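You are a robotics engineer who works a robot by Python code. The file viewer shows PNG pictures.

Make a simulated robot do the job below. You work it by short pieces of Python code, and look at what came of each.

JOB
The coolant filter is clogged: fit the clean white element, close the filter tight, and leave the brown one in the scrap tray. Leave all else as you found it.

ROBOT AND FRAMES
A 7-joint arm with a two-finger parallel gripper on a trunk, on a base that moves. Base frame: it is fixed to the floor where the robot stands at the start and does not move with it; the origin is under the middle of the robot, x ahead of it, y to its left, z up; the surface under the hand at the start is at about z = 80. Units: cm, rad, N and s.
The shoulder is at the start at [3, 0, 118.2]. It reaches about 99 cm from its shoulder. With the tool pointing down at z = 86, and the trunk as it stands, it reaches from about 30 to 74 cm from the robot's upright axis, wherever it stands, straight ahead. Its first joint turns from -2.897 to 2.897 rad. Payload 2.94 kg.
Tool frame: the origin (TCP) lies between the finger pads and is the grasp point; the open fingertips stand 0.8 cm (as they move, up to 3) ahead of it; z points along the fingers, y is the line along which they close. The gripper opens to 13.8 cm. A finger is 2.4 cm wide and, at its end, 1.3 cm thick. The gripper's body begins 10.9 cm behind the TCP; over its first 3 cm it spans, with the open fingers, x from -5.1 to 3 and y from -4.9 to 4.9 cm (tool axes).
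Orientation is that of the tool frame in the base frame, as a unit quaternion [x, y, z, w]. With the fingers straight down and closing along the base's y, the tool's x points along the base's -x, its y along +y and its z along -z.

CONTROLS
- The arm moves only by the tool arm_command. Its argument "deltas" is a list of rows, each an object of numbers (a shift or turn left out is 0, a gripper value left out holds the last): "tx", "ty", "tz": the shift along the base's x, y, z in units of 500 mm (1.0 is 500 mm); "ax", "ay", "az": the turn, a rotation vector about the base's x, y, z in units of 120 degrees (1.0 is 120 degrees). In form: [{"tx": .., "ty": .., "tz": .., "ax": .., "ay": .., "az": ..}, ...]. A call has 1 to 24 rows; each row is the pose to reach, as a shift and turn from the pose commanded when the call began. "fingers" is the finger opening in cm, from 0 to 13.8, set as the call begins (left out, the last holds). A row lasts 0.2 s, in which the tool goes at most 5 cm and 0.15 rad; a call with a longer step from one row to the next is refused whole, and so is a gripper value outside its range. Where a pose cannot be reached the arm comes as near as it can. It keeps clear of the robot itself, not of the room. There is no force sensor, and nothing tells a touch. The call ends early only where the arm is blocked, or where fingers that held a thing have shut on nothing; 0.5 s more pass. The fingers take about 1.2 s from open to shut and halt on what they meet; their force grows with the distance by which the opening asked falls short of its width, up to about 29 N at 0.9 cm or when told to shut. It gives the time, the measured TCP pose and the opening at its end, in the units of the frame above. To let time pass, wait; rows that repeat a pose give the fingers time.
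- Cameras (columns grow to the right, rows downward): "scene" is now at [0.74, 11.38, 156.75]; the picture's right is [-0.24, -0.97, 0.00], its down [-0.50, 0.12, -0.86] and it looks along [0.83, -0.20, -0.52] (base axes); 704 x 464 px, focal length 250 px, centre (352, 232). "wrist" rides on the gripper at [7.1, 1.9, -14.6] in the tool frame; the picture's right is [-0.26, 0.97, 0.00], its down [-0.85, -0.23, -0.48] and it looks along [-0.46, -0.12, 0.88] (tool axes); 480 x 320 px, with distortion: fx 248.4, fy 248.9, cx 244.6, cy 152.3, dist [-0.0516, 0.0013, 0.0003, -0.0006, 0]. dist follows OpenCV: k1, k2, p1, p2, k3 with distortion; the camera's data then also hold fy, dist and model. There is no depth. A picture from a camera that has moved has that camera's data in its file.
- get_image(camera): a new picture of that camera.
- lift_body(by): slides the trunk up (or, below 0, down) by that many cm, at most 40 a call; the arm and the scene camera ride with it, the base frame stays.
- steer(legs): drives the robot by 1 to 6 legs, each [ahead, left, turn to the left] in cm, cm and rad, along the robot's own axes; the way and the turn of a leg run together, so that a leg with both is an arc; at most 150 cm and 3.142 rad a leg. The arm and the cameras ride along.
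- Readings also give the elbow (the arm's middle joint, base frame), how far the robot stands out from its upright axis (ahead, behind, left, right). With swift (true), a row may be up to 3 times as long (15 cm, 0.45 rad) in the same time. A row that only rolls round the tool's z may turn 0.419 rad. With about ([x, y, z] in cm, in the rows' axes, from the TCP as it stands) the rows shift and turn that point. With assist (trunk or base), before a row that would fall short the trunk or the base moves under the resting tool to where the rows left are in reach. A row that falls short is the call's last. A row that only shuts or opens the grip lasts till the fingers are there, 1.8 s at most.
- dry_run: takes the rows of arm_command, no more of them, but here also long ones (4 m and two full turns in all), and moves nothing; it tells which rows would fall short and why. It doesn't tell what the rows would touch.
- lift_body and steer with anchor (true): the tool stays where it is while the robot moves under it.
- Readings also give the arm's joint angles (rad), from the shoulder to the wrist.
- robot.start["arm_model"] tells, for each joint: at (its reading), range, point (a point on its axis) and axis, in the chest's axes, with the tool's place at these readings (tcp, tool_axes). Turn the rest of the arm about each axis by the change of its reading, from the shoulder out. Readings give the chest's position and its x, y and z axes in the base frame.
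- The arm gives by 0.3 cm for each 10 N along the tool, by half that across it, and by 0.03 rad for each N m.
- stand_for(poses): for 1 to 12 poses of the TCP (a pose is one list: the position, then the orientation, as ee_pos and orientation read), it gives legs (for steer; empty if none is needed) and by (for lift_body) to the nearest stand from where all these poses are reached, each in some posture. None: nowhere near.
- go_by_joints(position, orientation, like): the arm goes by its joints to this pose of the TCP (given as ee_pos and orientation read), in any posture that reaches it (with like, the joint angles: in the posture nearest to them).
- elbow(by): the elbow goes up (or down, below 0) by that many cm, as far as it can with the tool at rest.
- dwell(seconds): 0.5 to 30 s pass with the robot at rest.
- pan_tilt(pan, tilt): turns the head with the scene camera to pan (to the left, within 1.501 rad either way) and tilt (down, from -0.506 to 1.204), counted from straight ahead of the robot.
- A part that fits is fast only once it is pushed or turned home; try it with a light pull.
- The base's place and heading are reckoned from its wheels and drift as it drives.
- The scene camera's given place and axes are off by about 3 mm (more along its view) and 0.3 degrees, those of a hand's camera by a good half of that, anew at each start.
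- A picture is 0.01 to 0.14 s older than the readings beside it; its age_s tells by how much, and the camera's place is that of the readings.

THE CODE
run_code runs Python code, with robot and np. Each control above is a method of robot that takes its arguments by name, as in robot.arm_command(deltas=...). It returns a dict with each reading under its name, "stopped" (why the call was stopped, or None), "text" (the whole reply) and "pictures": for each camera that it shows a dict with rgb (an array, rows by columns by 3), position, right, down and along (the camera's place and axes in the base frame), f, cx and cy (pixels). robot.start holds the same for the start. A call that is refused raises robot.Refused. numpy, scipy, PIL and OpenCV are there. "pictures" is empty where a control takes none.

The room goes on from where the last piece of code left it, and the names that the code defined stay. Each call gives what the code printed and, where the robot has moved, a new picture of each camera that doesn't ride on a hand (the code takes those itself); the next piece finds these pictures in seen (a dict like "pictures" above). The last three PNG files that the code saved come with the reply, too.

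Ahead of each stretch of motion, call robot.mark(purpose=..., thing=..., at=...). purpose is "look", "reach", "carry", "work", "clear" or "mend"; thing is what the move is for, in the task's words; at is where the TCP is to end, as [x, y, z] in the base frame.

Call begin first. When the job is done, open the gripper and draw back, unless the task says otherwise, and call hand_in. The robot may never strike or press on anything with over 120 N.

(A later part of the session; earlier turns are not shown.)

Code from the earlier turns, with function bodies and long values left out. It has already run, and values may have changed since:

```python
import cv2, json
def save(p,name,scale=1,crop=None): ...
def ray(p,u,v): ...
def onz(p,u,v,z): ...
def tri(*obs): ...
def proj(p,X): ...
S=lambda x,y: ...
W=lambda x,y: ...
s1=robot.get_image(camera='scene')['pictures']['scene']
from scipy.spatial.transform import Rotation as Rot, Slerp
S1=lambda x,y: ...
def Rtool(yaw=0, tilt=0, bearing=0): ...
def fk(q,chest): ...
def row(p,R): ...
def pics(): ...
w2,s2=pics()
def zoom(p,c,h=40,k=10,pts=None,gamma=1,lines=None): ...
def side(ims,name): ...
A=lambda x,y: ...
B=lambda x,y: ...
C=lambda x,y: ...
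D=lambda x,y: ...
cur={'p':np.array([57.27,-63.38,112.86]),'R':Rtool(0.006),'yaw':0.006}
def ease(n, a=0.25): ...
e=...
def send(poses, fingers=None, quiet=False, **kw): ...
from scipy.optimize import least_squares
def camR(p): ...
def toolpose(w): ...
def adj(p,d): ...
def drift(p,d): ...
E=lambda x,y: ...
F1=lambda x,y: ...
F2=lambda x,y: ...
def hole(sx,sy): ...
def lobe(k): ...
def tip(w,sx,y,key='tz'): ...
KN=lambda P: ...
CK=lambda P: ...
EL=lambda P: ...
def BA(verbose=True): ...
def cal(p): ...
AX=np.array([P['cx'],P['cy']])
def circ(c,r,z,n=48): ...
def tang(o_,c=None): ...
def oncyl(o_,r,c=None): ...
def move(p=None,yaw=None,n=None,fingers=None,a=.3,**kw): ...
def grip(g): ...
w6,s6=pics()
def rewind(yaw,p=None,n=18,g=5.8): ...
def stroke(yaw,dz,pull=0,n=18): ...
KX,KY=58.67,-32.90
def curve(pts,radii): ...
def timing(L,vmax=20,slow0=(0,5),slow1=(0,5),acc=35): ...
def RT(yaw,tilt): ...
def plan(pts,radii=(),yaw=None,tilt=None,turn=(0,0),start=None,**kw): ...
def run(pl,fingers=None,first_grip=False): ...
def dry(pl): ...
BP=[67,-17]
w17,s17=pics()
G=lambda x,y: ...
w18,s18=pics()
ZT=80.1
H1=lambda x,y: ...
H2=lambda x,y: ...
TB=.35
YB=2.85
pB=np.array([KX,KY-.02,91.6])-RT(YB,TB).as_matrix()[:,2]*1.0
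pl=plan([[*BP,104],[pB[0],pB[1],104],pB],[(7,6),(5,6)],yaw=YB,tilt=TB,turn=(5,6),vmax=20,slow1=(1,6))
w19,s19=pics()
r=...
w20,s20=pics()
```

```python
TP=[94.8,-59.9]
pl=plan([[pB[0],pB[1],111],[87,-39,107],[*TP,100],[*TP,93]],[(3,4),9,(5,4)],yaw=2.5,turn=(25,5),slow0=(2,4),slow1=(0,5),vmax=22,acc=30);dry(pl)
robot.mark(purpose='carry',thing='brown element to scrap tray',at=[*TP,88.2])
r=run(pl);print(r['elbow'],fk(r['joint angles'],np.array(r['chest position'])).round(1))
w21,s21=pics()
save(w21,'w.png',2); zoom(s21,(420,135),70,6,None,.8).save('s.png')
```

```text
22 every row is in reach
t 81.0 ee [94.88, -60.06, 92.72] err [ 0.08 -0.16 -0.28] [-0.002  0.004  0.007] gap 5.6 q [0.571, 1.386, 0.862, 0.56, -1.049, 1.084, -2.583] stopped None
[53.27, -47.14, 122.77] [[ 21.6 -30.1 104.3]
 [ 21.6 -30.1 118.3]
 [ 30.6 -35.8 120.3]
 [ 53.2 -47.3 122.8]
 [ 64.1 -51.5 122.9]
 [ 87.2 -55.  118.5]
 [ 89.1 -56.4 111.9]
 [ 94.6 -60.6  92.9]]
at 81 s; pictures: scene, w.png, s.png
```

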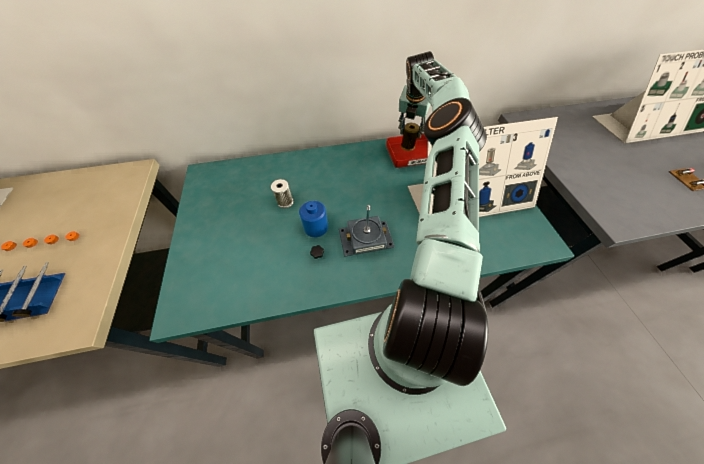

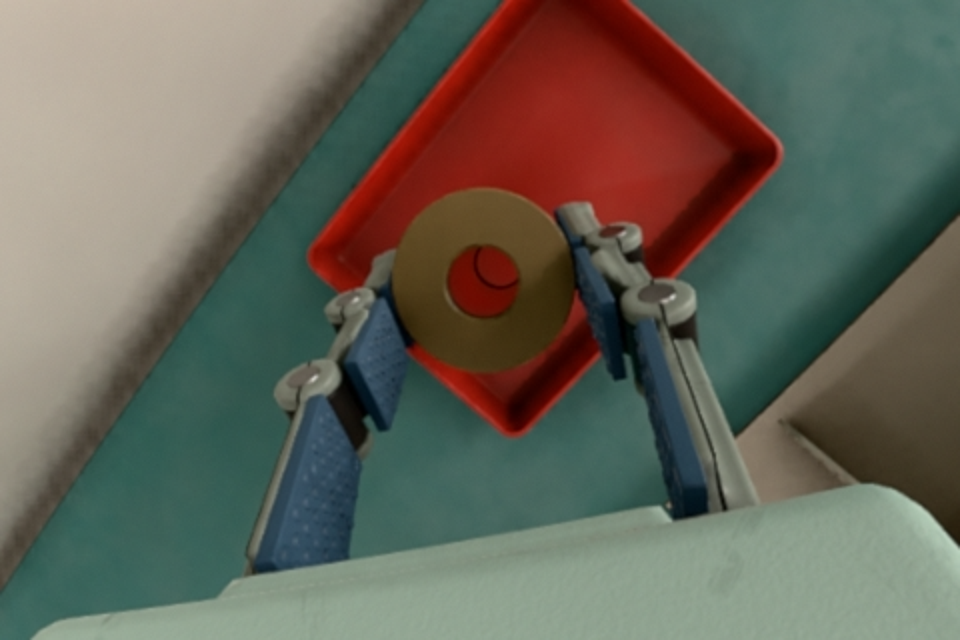

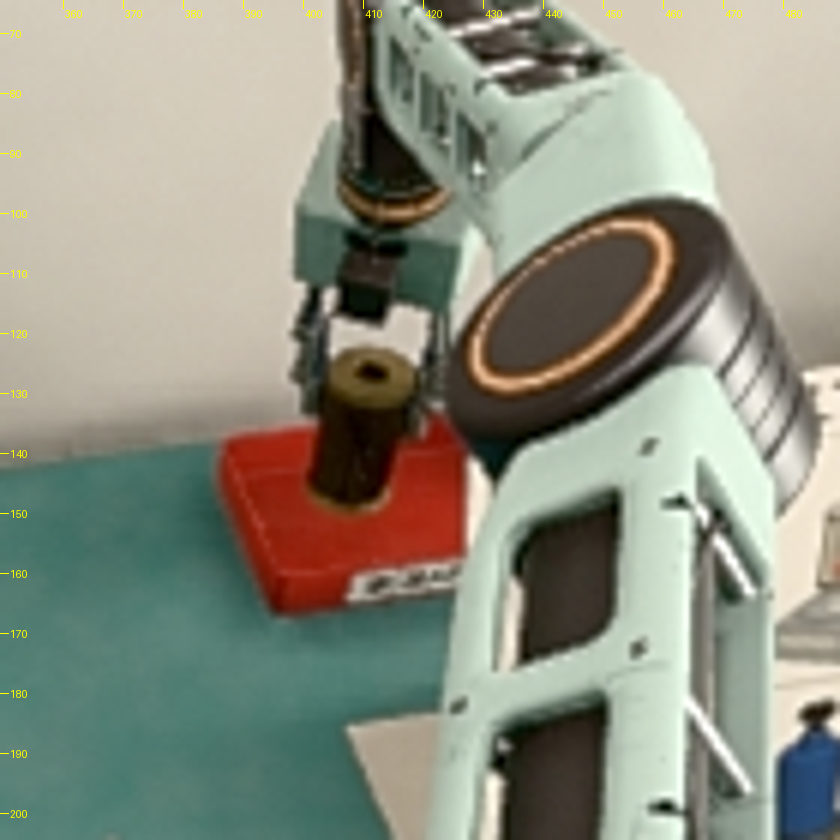

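```python
pl=plan([[*TP,88.2]],slow1=(.8,2.5));dry(pl)
r=run(pl)
w22,s22=pics()
side([zoom(w,(243,140),110,3,None,.7) for w in (w21,w22)],'a.png');side([zoom(s21,(367,226),32,10,None,.8),zoom(s22,(405,145),32,10,None,.8)],'s.png')
```

```text
5 every row is in reach
t 82.4 ee [94.88, -59.94, 88.58] err [ 0.08 -0.04  0.38] [-0.     0.003  0.007] gap 5.6 q [0.552, 1.456, 0.836, 0.525, -1.051, 1.031, -2.585] stopped None
at 82 s; pictures: scene, a.png, s.png
```

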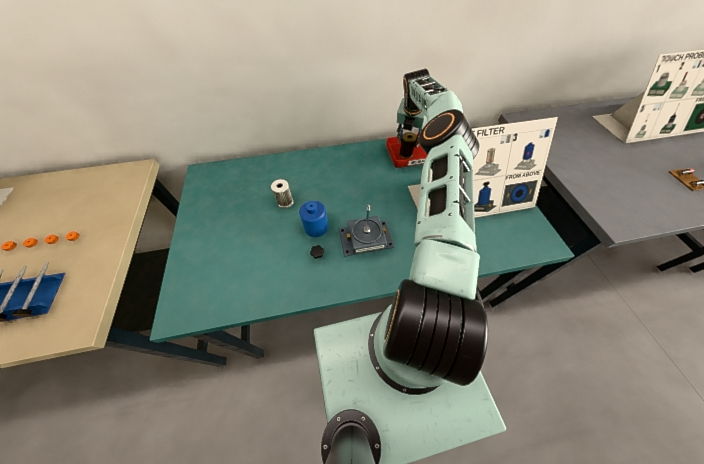

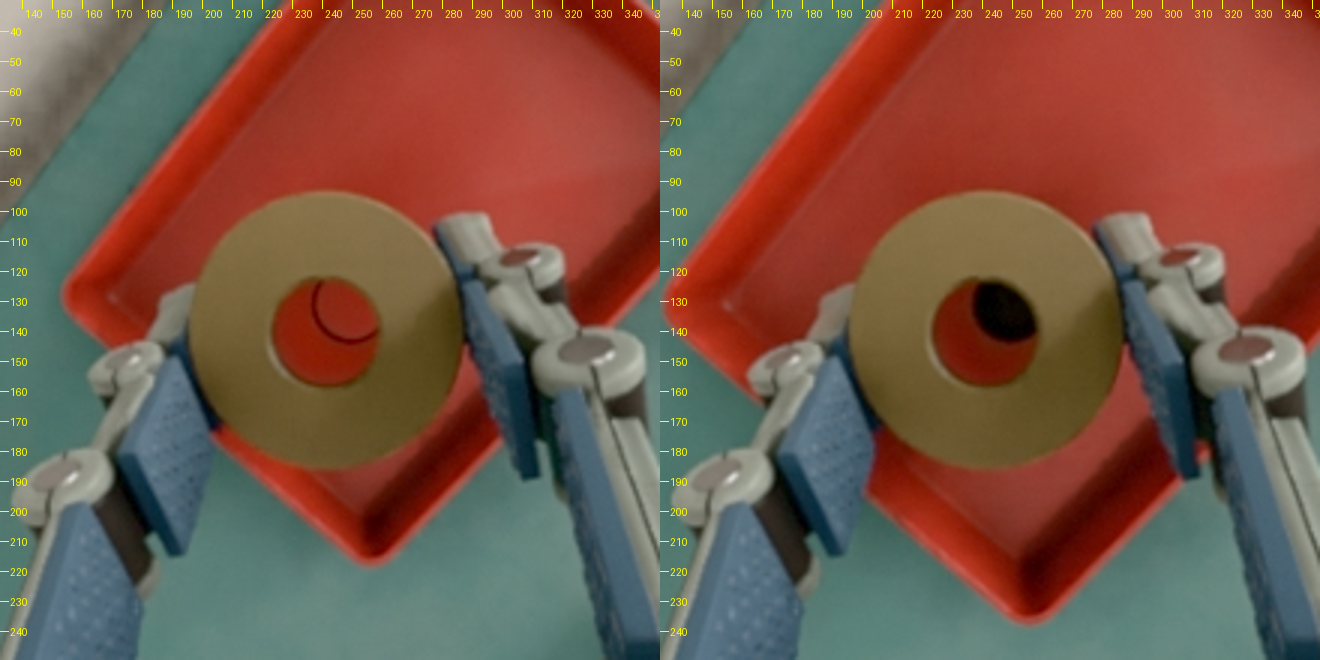

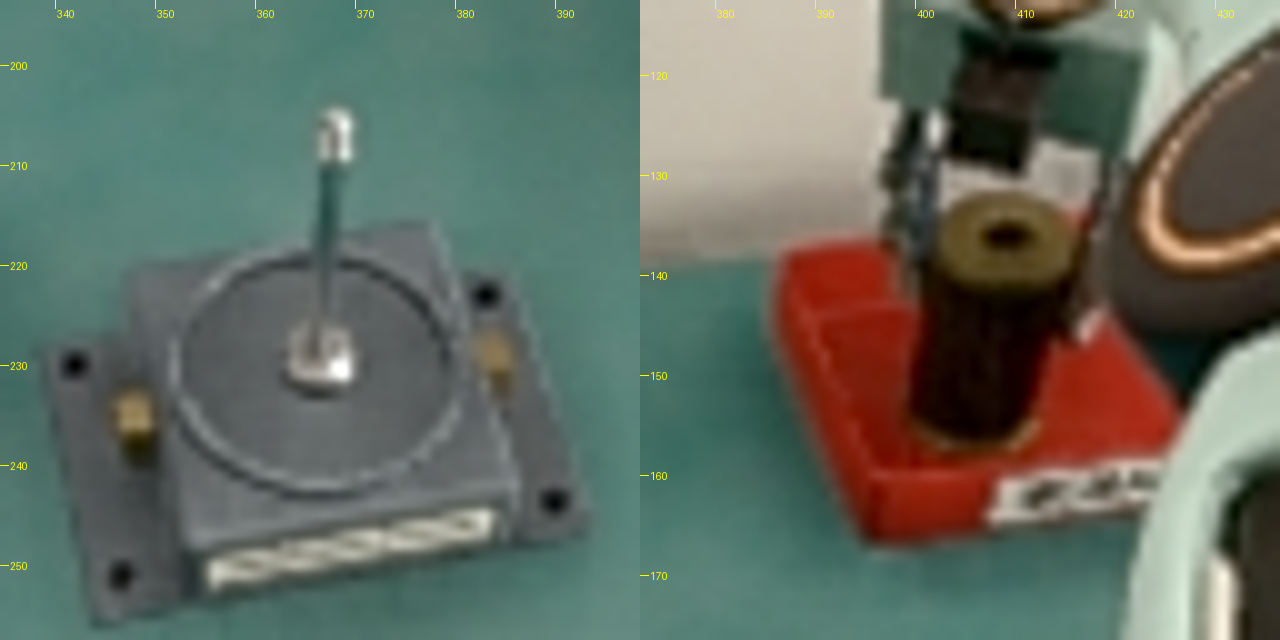

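```python
EW=onz(cal(s2),*e[0][1:],88.9)[:2];print(EW)
robot.mark(purpose='clear',thing='brown element',at=[*TP,88.2])
r=grip(8.2)
pl=plan([[TP[0]-.5,TP[1]+.4,98],[89,-38,101],[*EW,99],[*EW,93.2]],[(4,5),9,(5,4)],yaw=3.14,tilt=0,turn=(22,3),slow0=(0,6),slow1=(0,5),vmax=23,acc=35);dry(pl)
robot.mark(purpose='reach',thing='clean white element',at=[float(EW[0]),float(EW[1]),88])
r=run(pl)
w23,s23=pics()
zoom(w23,(243,120),70,6,proj(cal(w23),circ(EW,2.85,88.9)),1).save('w.png'); zoom(s23,(415,155),40,8,None,.8).save('s.png')
```

```text
[80.93413496 -7.63521964]
t 83.1 ee [94.85, -59.89, 88.22] err [0.05 0.01 0.02] [-0.004  0.002 -0.   ] gap 8.23 q [0.553, 1.457, 0.831, 0.534, -1.052, 1.025, -2.571] stopped None
17 every row is in reach
t 87.0 ee [81.02, -7.55, 93.19] err [ 0.09  0.09 -0.01] [-0.    -0.    -0.004] gap 8.23 q [0.117, 1.225, 1.033, 1.129, -1.005, 1.278, -2.299] stopped None
at 87 s; pictures: scene, w.png, s.png
```

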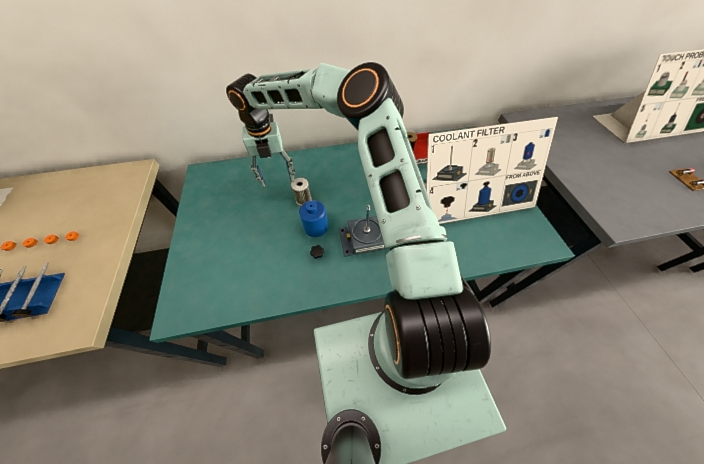

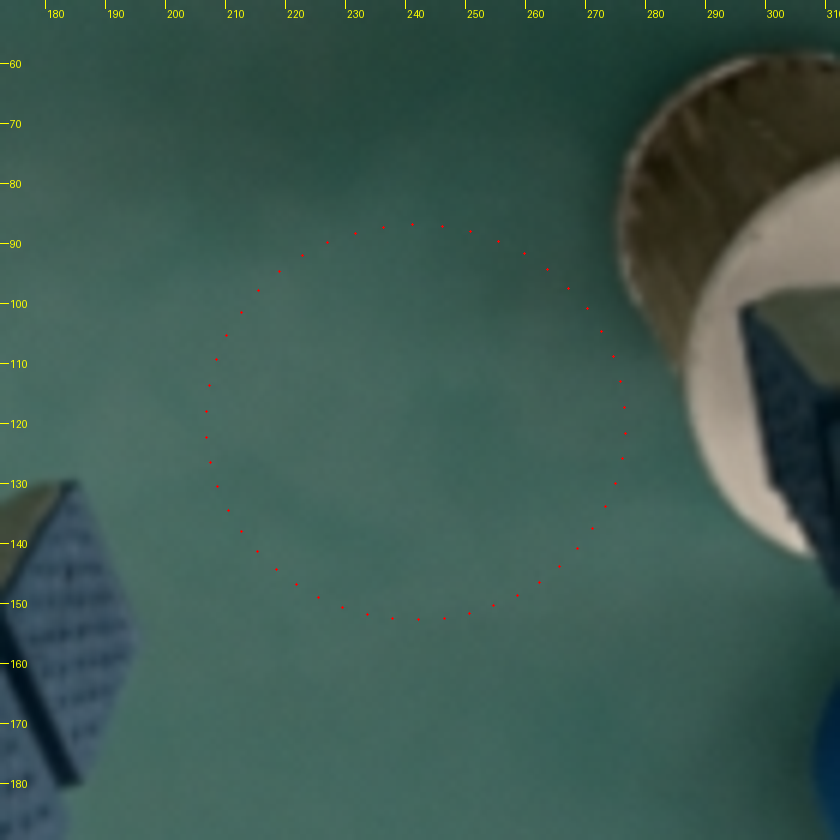

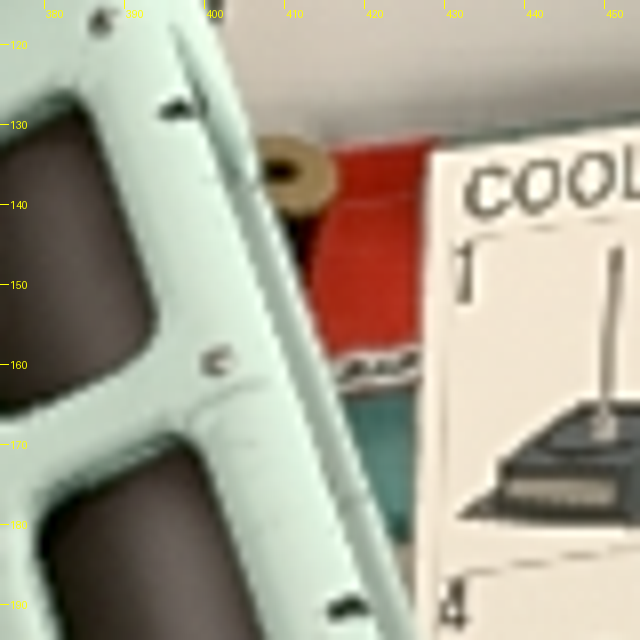

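```python
w24,s24=pics()
side([zoom(s,(305,205),55,6,None,.8) for s in (s22,s24)],'s.png'); save(w24,'w.png',2)
side([zoom(s24,(301,190),20,16,None,.8),zoom(w24,(315,105),55,6,None,.7)],'a.png')
print(np.abs(cv2.GaussianBlur(w24['rgb'].astype(float)-w23['rgb'],(5,5),0)).max())
```

```text
175.828125
at 87 s; pictures: s.png, w.png, a.png
```

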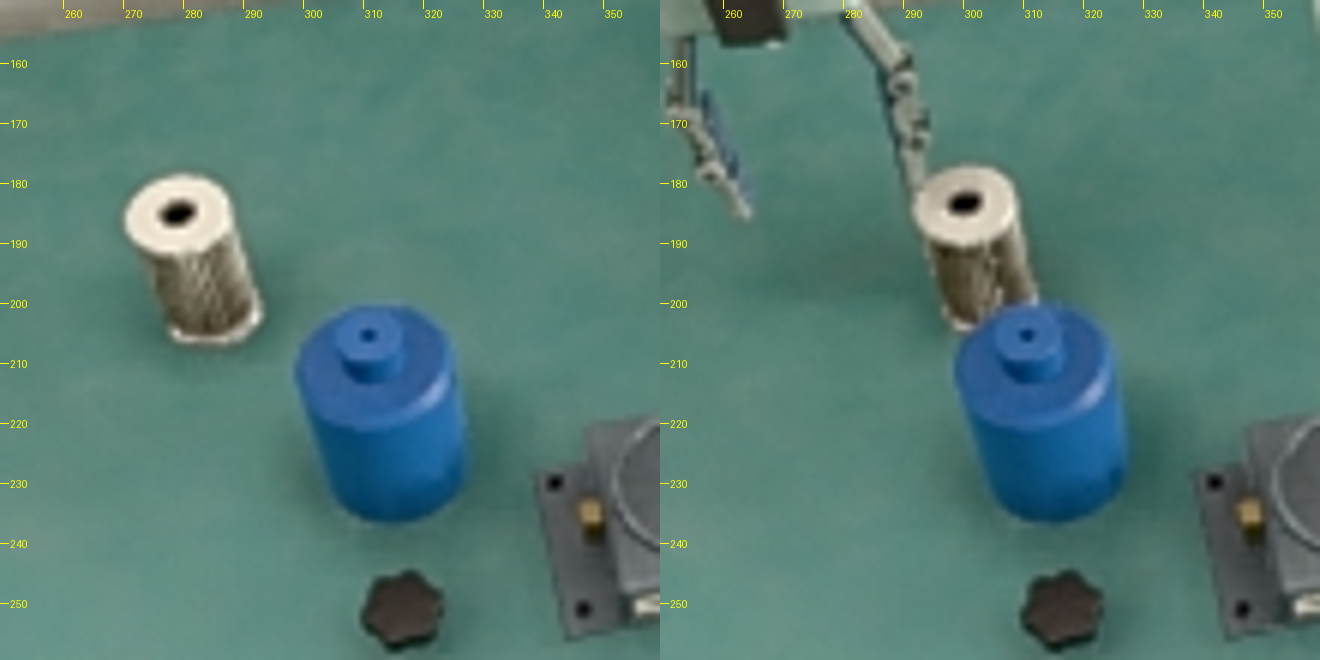

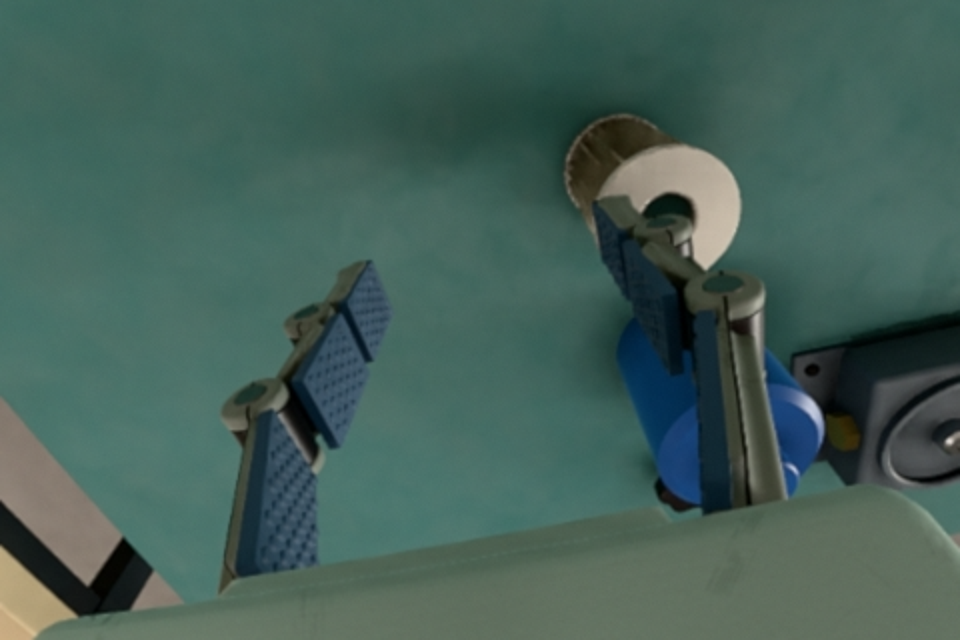

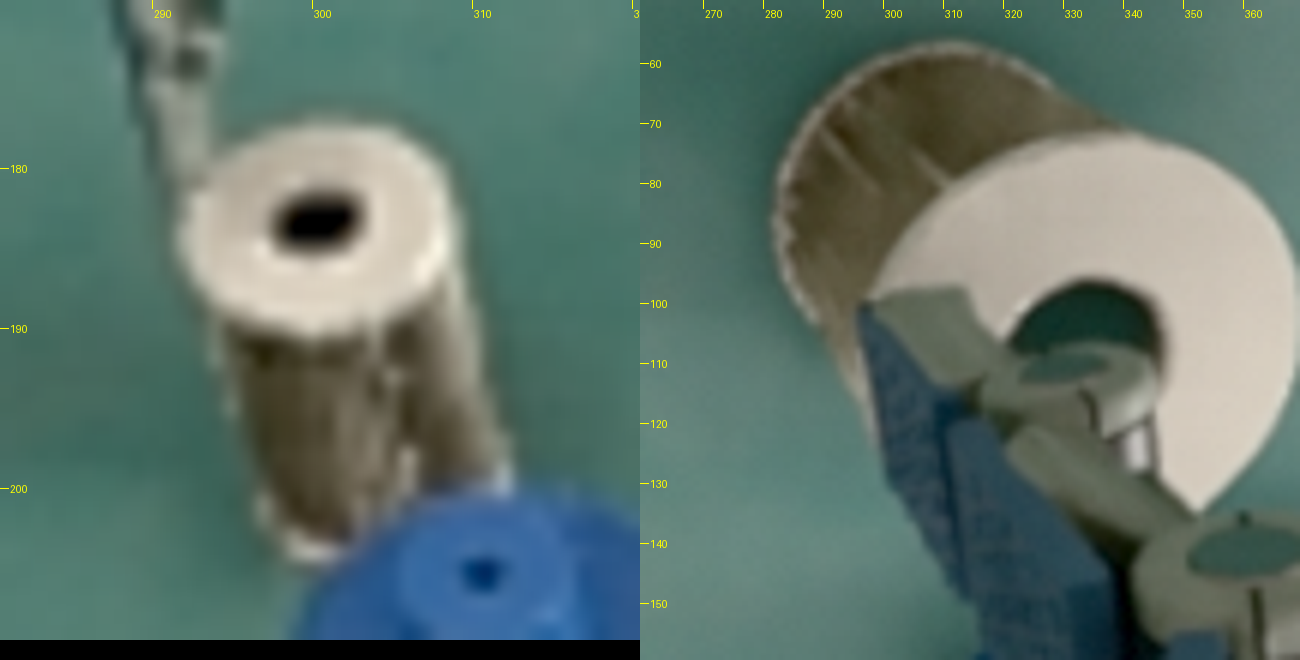

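```python
w25,s25=pics()
print('change',np.abs(cv2.GaussianBlur(w25['rgb'].astype(float)-w24['rgb'],(5,5),0)).max())
def fitc(p,uv,z):
    X=np.array([onz(p,u,v,z)[:2] for u,v in uv]);o=least_squares(lambda c:np.linalg.norm(X-c[:2],axis=1)-c[2],[*X.mean(0),2.8],loss='soft_l1',f_scale=.03);return o.x.round(2),round(float(np.median(abs(o.fun))),3)
uv=[(260+(x-640)/6-.5,50+y/6-.5) for x,y in [(885,262),(950,188),(1040,141),(1120,131),(1200,149),(1265,205),(1298,290),(1290,385),(1250,460),(1205,505)]]
for z in (88.6,88.9,89.2,89.5): print(z,fitc(cal(w24),uv,z),onz(cal(s24),281+319/16-.5,170+222/16-.5,z).round(2))
```

```text
change 14.03515625
88.6 (array([ 79.86, -14.98,   3.08]), 0.006) [ 80.32 -14.92  88.6 ]
88.9 (array([ 79.99, -14.9 ,   3.03]), 0.006) [ 80.02 -14.94  88.9 ]
89.2 (array([ 80.11, -14.82,   2.98]), 0.006) [ 79.73 -14.95  89.2 ]
89.5 (array([ 80.24, -14.74,   2.93]), 0.006) [ 79.43 -14.97  89.5 ]
at 87 s; pictures: none, as the robot has not moved
```

```python
EW=np.array([79.98,-14.88])
pl=plan([[*EW,93.2],[*EW,87.95]],[(2.5,1.8)],vmax=14,slow1=(1,5));dry(pl)
robot.mark(purpose='reach',thing='clean white element',at=[80,-14.9,87.95])
r=run(pl)
w26,s26=pics()
zoom(w26,(243,130),80,5,proj(cal(w26),circ(EW,3.0,88.9)),.8).save('w.png')
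```

```text
6 every row is in reach
t 89.0 ee [79.98, -14.73, 88.21] err [0.   0.15 0.26] [ 0.006 -0.     0.004] gap 8.6 q [0.283, 1.239, 0.995, 1.309, -1.054, 1.141, -2.321] stopped None
at 89 s; pictures: scene, w.png
```

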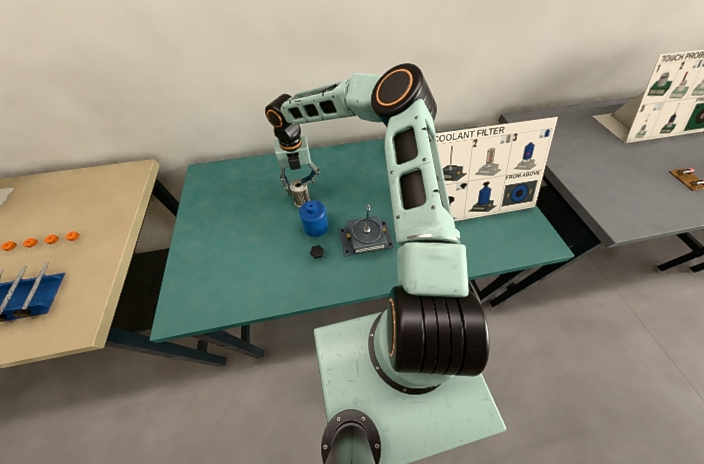

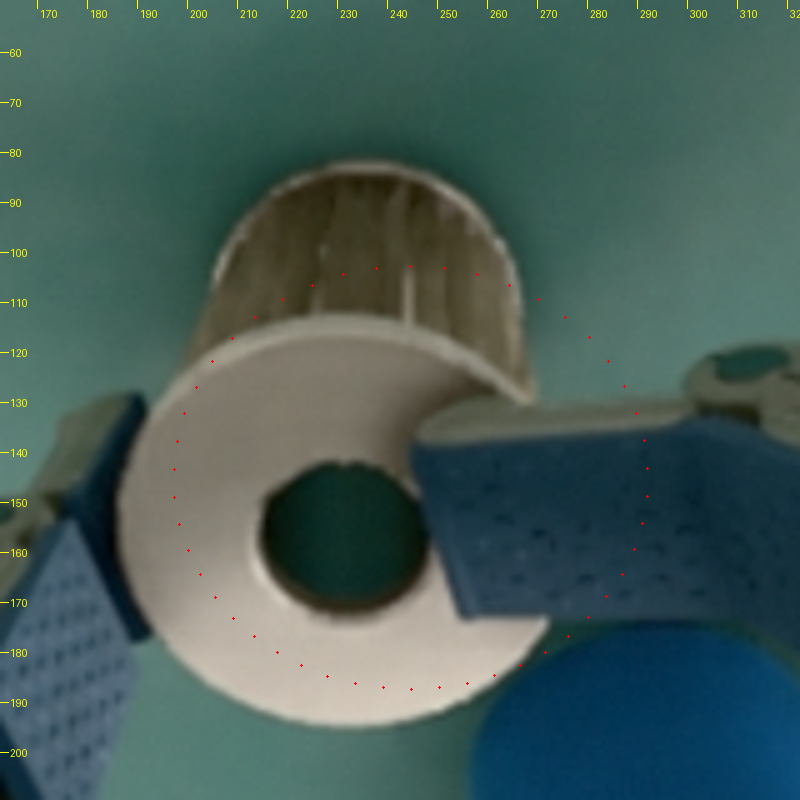

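```python
w27,s27=pics()
save(w27,'w.png',3); zoom(s27,(298,180),32,14,None,.8).save('s.png')
print('change',np.abs(cv2.GaussianBlur(w27['rgb'].astype(float)-w26['rgb'],(5,5),0)).max())
uv=[(163+x/5-.5,50+y/5-.5) for x,y in [(119,520),(140,600),(200,680),(270,716),(350,727),(440,712),(520,665),(330,335),(230,357),(160,420),(420,348)]]
for z in (88.6,88.9,89.2): print(z,fitc(cal(w26),uv,z))
uv=[(163+x/5-.5,50+y/5-.5) for x,y in [(214,280),(240,218),(300,172),(365,159),(440,176),(495,222),(520,290)]]
print(fitc(cal(w26),uv,80.2))
```

```text
change 13.75390625
88.6 (array([ 79.3 , -13.82,   2.99]), 0.025)
88.9 (array([ 79.47, -13.88,   2.92]), 0.024)
89.2 (array([ 79.63, -13.94,   2.86]), 0.024)
(array([ 79.61, -13.91,   2.96]), 0.013)
at 89 s; pictures: w.png, s.png
```

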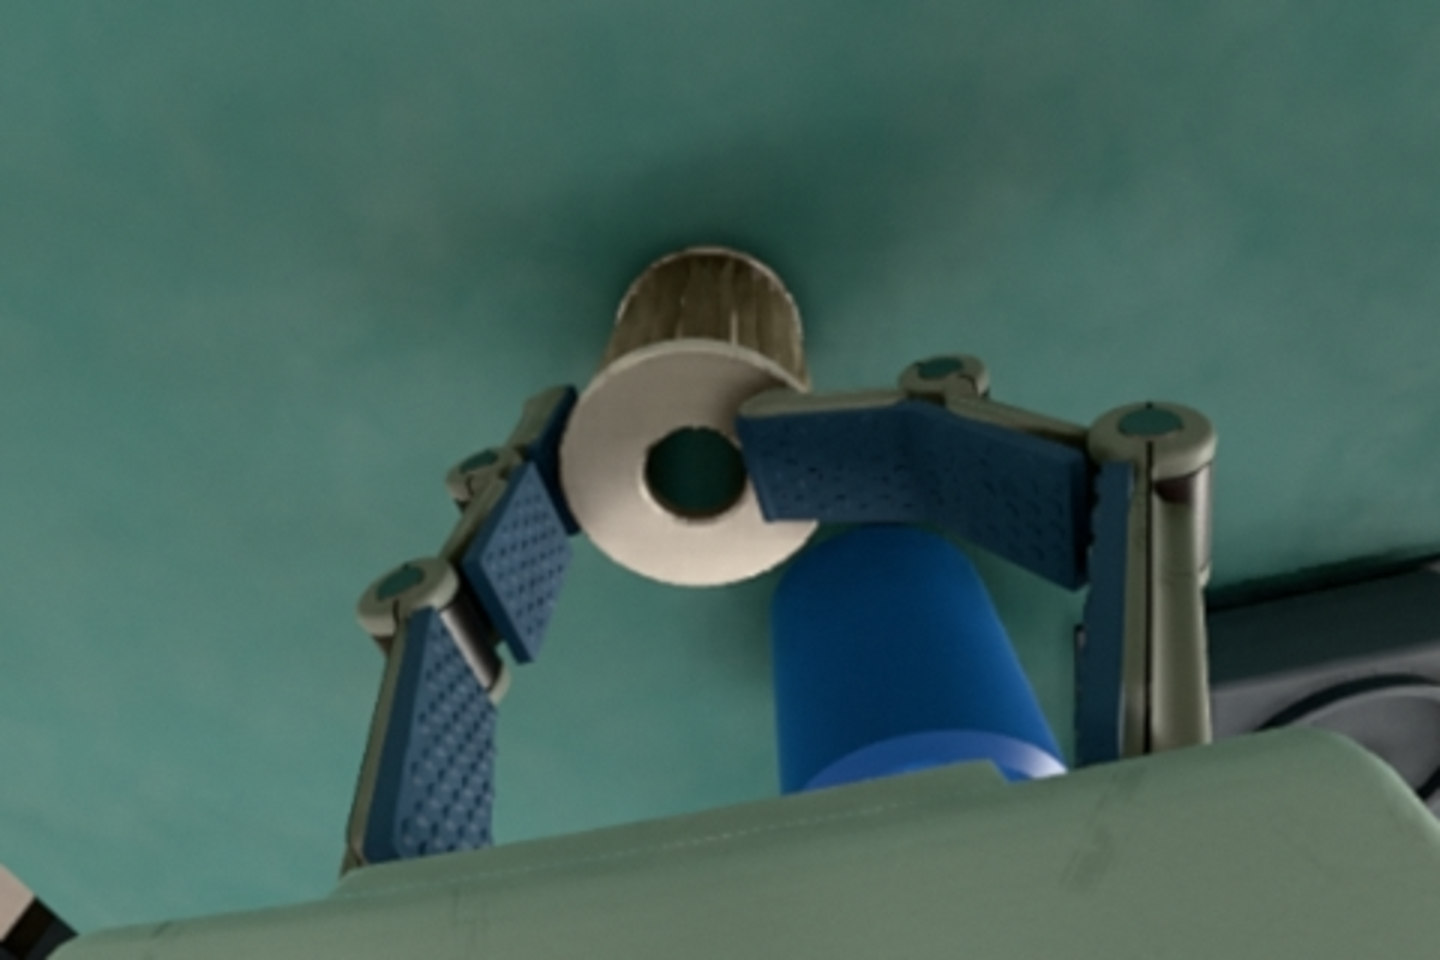

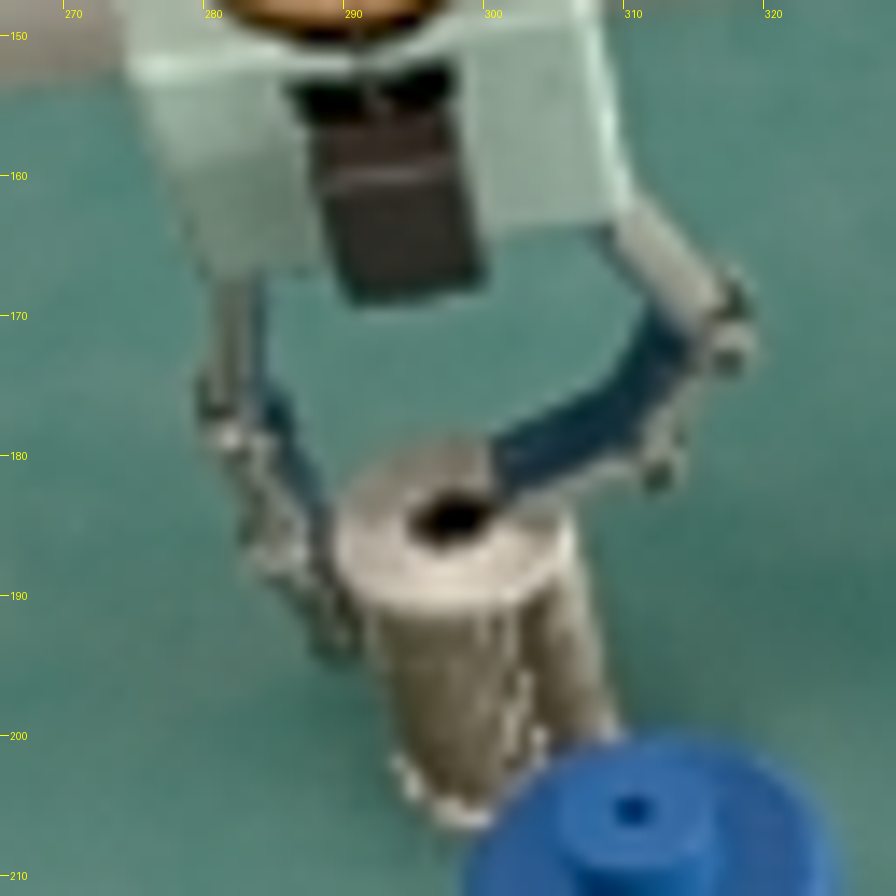

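```python
robot.mark(purpose='mend',thing='clean white element (free the fingertip)',at=[80,-11.9,92.8])
R_=cur['R']
r=send([(np.array([79.98,y_,z_]),R_) for y_,z_ in [(-14.65,88.45),(-14.3,89.1),(-13.9,89.7),(-13.45,90.25),(-12.95,90.7),(-12.4,91.1),(-12.0,91.7),(-11.9,92.8)]])
w28,s28=pics()
save(w28,'w.png',2); zoom(s28,(298,180),32,10,None,.8).save('s.png')
```

```text
t 90.8 ee [80.02, -12.16, 91.91] err [ 0.04 -0.26 -0.89] [-0.    -0.002  0.004] gap 8.17 q [0.232, 1.19, 1.019, 1.274, -1.011, 1.204, -2.307] stopped stopped in row 8: the held thing left the tool; the commanded pose is now the measured one
clock: 90.8
ee_pos: [80.02, -12.16, 91.91]
orientation: [1.0, 0.001, 0.001, 0.0]
finger_gap: 8.17
joint angles: [0.232, 1.19, 1.019, 1.274, -1.011, 1.204, -2.307]
elbow: [55.4, -35.05, 129.94]
joints allow a turn about the tool's z of: [6.283, -0.698]
trunk travel left (down, up): [-40.3, 5.1]
robot x, y, heading: [18.6, -30.17, 0.007]
stands out: [71.2, 28.3, 28.3, 28.3]
chest position: [18.63, -30.08, 118.33]
chest axes: [[1.0, 0.0076, 0.0002], [-0.0076, 1.0, 0.0], [-0.0002, 0.0, 1.0]]
head pan, tilt: [-0.237, 1.002]
stopped in row 8: the held thing left the tool; the commanded pose is now the measured one
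at 91 s; pictures: scene, w.png, s.png
```

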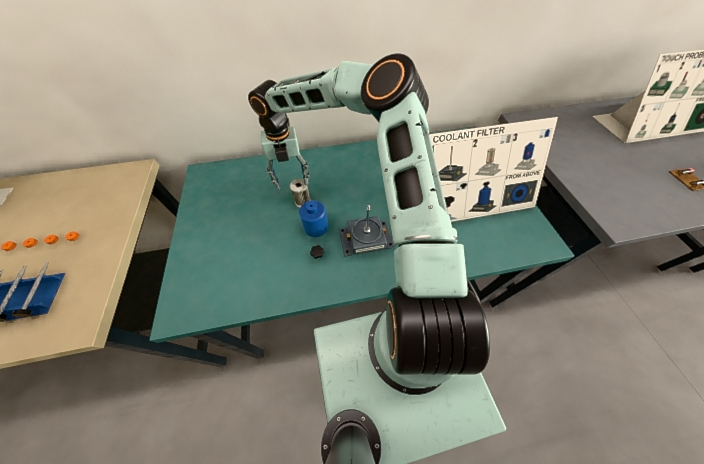

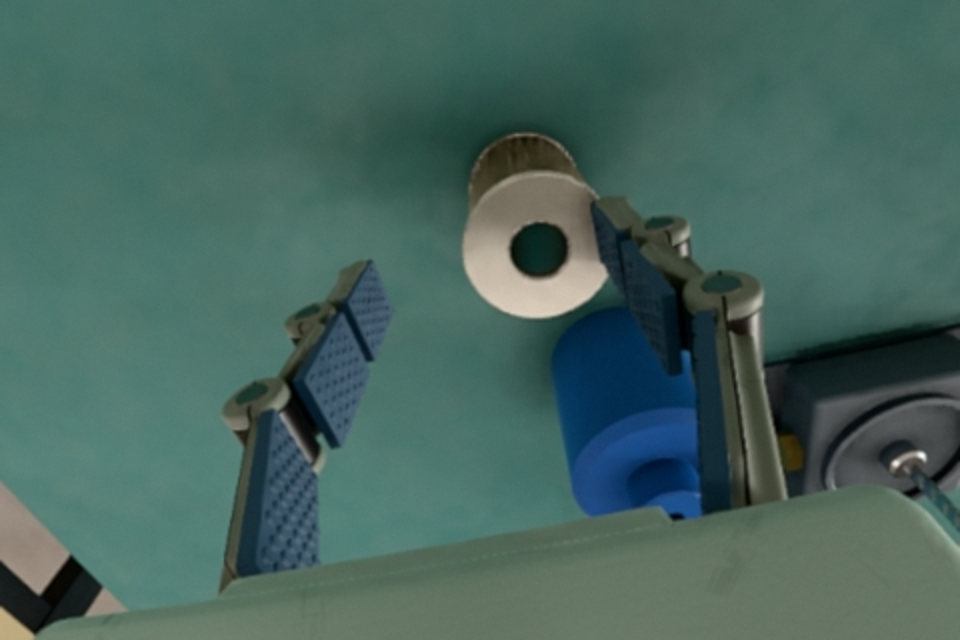

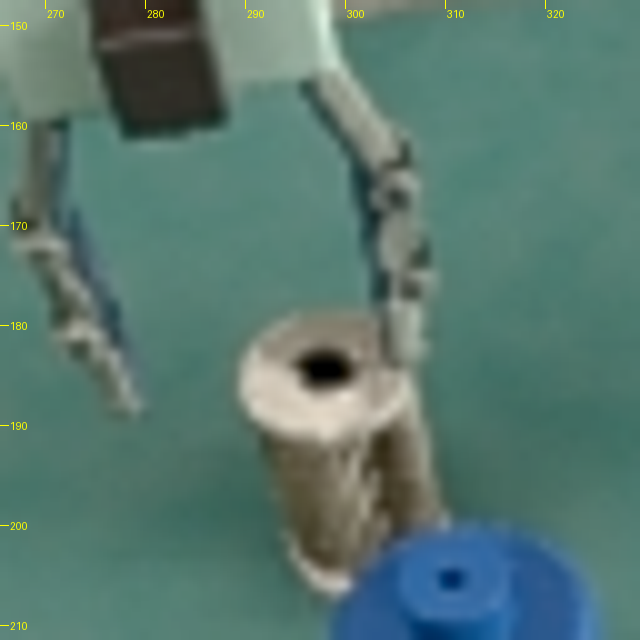

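```python
cur['p']=np.array(r['ee_pos']);cur['R']=Rot.from_quat(r['orientation'])
_send=send
def send(poses,fingers=None,**kw):
    r=_send(poses,fingers,**kw)
    if r['stopped'] and 'measured' in r['stopped']:
        cur['p']=np.array(r['ee_pos']);cur['R']=Rot.from_quat(r['orientation'])
    return r
from scipy.ndimage import map_coordinates,gaussian_filter
def edgefit(p,c,rr,z,ch=0,span=.5,angles=None,sign=-1):
    g=gaussian_filter(np.asarray(p['rgb'],float)[...,ch],.6);q=cal(p);uv=[]
    for t in (np.linspace(0,2*np.pi,48,endpoint=False) if angles is None else angles):
        s=np.linspace(rr-span,rr+span,81);U=proj(q,np.c_[c[0]+s*np.cos(t),c[1]+s*np.sin(t),np.full(81,z)])
        v=map_coordinates(g,[U[:,1],U[:,0]],order=3);uv.append(U[np.argmax(sign*np.gradient(v))])
    return fitc(q,uv,z)
w29,s29=pics()
c0=onz(cal(w29),269.3,124,88.9)[:2]
f_=edgefit(w29,c0,2.95,88.9,angles=np.radians(np.arange(60,235,5)));print(c0,f_,edgefit(w29,c0,1.15,88.9,sign=1),onz(cal(s28),266+326/10-.5,148+369/10-.5,88.9))
EW=edgefit(w29,c0,1.15,88.9,sign=1)[0][:2]
assert np.linalg.norm(EW-[79.55,-13.95])<.5
robot.mark(purpose='mend',thing='clean white element (grip anew)',at=[float(EW[0]),float(EW[1]),87.95])
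R_=RT(3.14,0);p0=cur['p'][:2]
r=send([(np.r_[p0+(EW-p0)*k,z_],R_) for k,z_ in [(.4,92.1),(.85,92.2),(1,92.1),(1,91.6),(1,90.5),(1,89.3),(1,88.4),(1,87.95)]],10.5)
w30,s30=pics()
print(edgefit(w30,EW,1.15,88.9,sign=1),edgefit(w30,EW,2.95,88.9,angles=np.radians(np.arange(60,280,5))))
zoom(w30,(243,130),90,4,proj(cal(w30),circ(EW,2.95,88.9)),.8).save('w.png')
```

```text
[ 79.62412405 -14.09190627] (array([ 79.53, -14.07,   2.92]), 0.007) (array([ 79.55, -14.06,   1.12]), 0.014) [ 79.78965425 -14.10326792  88.9       ]
t 92.7 ee [79.46, -13.97, 87.89] err [-0.09  0.09 -0.06] [-0.    -0.002  0.004] gap 10.49 q [0.262, 1.223, 0.972, 1.325, -1.038, 1.126, -2.304] stopped None
(array([ 79.57, -14.01,   1.11]), 0.006) (array([ 79.52, -14.02,   2.9 ]), 0.01)
at 93 s; pictures: scene, w.png
```

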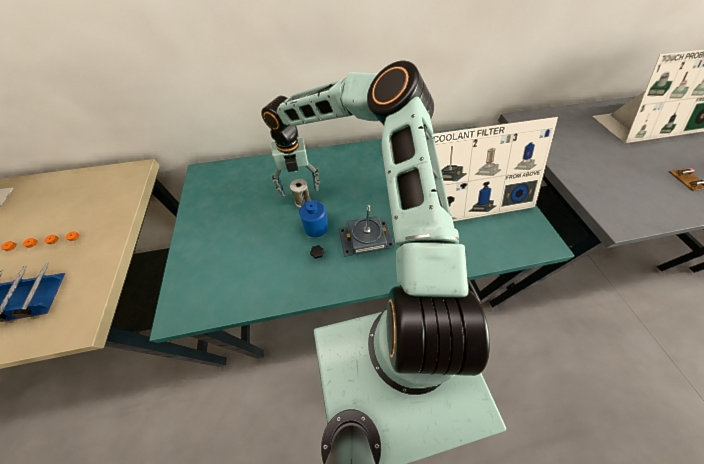

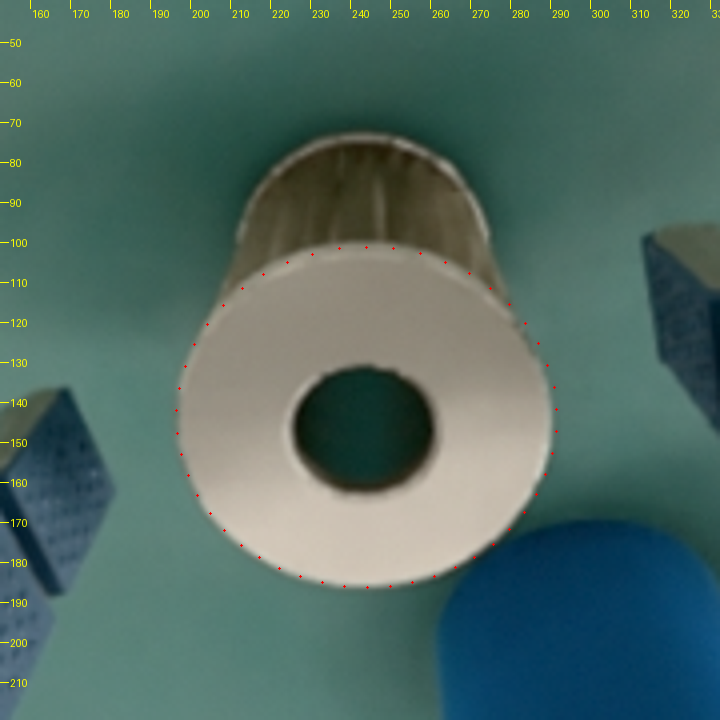

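```python
r=grip(0);rW=r
w31,s31=pics()
print(edgefit(w31,EW,1.15,88.9,sign=1))
if 5.3<r['finger_gap']<6:
    pl=plan([[*EW,111],[KX,KY,111],[KX,KY,107]],[(9,6),(5,3)],slow0=(.5,5),slow1=(.3,4),vmax=21,acc=30);dry(pl)
    robot.mark(purpose='carry',thing='clean white element onto the stud',at=[KX,KY,92.5])
    r=run(pl)
w32,s32=pics()
side([zoom(w,(243,120),90,4,None,.8) for w in (w31,w32)],'w.png'); zoom(s32,(368,200),50,8,None,.8).save('s.png')
```

```text
t 94.4 ee [79.45, -13.97, 87.92] err [-0.1   0.09 -0.03] [-0.    -0.002  0.004] gap 5.69 q [0.262, 1.223, 0.972, 1.326, -1.038, 1.124, -2.304] stopped None
(array([ 79.56, -13.92,   1.13]), 0.008)
16 every row is in reach
t 98.1 ee [58.61, -32.81, 106.94] err [-0.06  0.09 -0.06] [-0.    -0.002  0.004] gap 5.69 q [1.306, 0.658, 1.564, 2.131, -0.742, 1.131, -2.51] stopped None
at 98 s; pictures: scene, w.png, s.png
```

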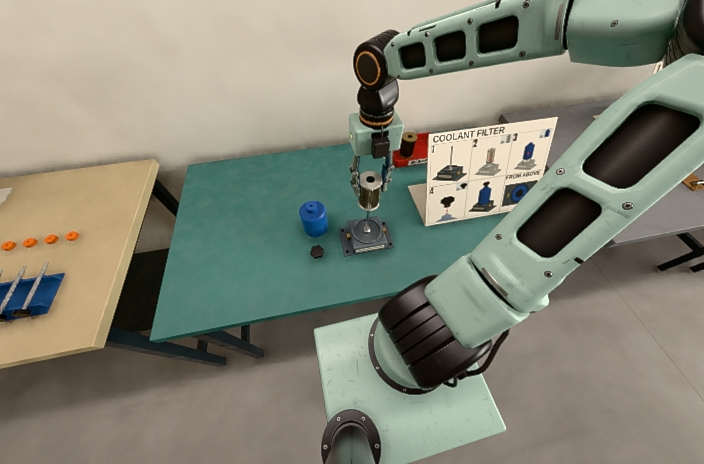

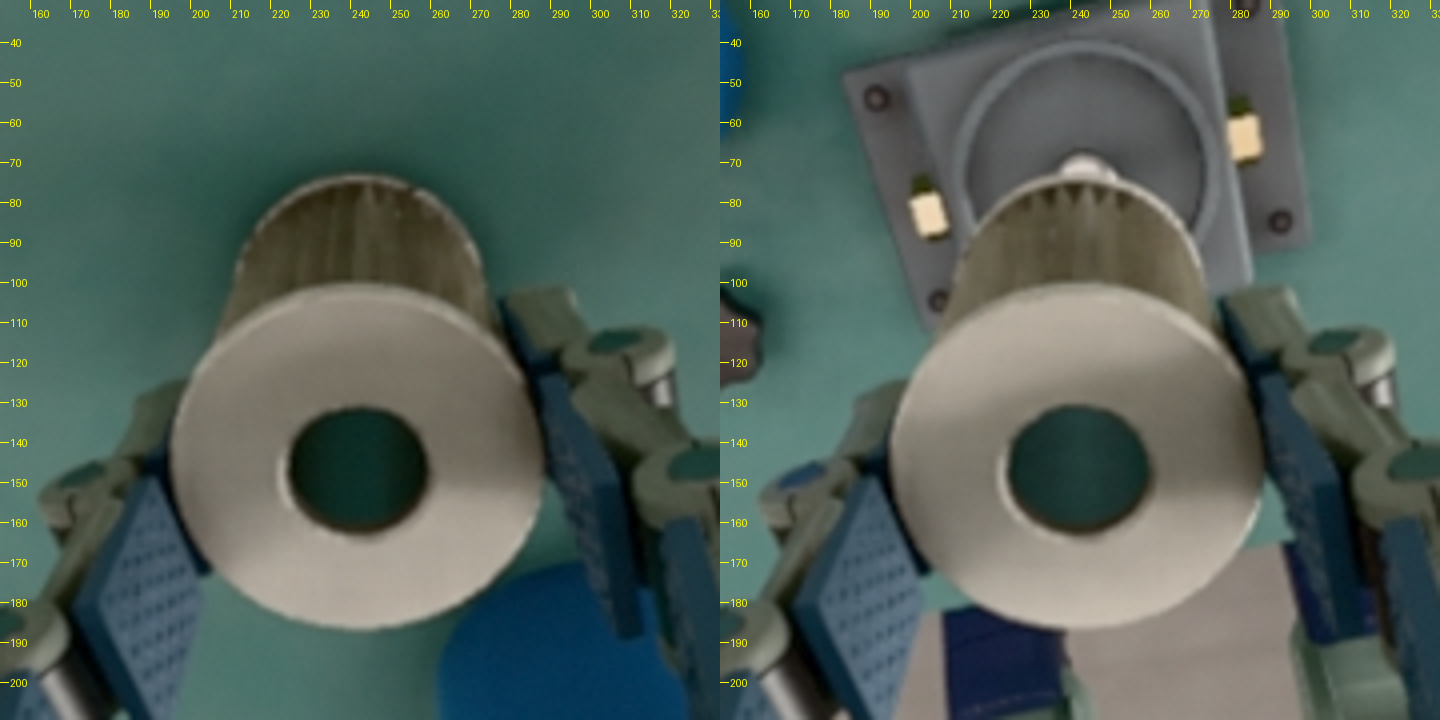

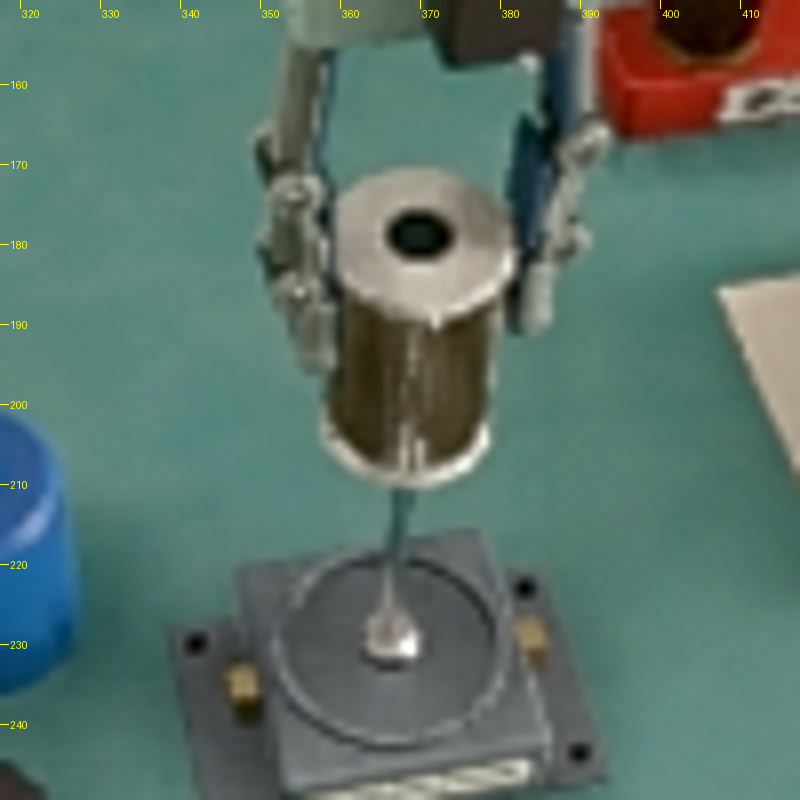

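```python
WX,WY=58.6,-32.96
pl=plan([[WX,WY,106],[WX,WY,93.5]],[.3],slow0=(2,4),slow1=(1,3),vmax=10,acc=20)
r=run(pl)
w33,s33=pics()
print(edgefit(w33,AX,2.9,r['ee_pos'][2]+.98,angles=np.radians(np.arange(100,260,5))))
if r['ee_pos'][2]<93.65 and not r['stopped']:
    robot.mark(purpose='work',thing='clean white element (press home)',at=[WX,WY,92.3])
    r=move([WX,WY,92.3],n=3)
w34,s34=pics()
side([zoom(w,(243,130),90,4,None,.8) for w in (w33,w34)],'w.png'); side([zoom(s,(368,222),28,12,None,.8) for s in (s17,s34)],'s.png')
```

```text
t 100.6 ee [58.47, -32.85, 93.55] err [-0.13  0.11  0.05] [-0.    -0.002  0.004] gap 5.69 q [1.044, 0.805, 1.168, 2.239, -1.063, 0.86, -2.297] stopped None
(array([ 58.66, -33.05,   2.91]), 0.011)
t 101.4 ee [58.46, -32.78, 92.58] err [-0.14  0.18  0.28] [-0.002 -0.002  0.006] gap 5.69 q [1.016, 0.819, 1.134, 2.239, -1.093, 0.843, -2.272] stopped None
at 101 s; pictures: scene, w.png, s.png
```

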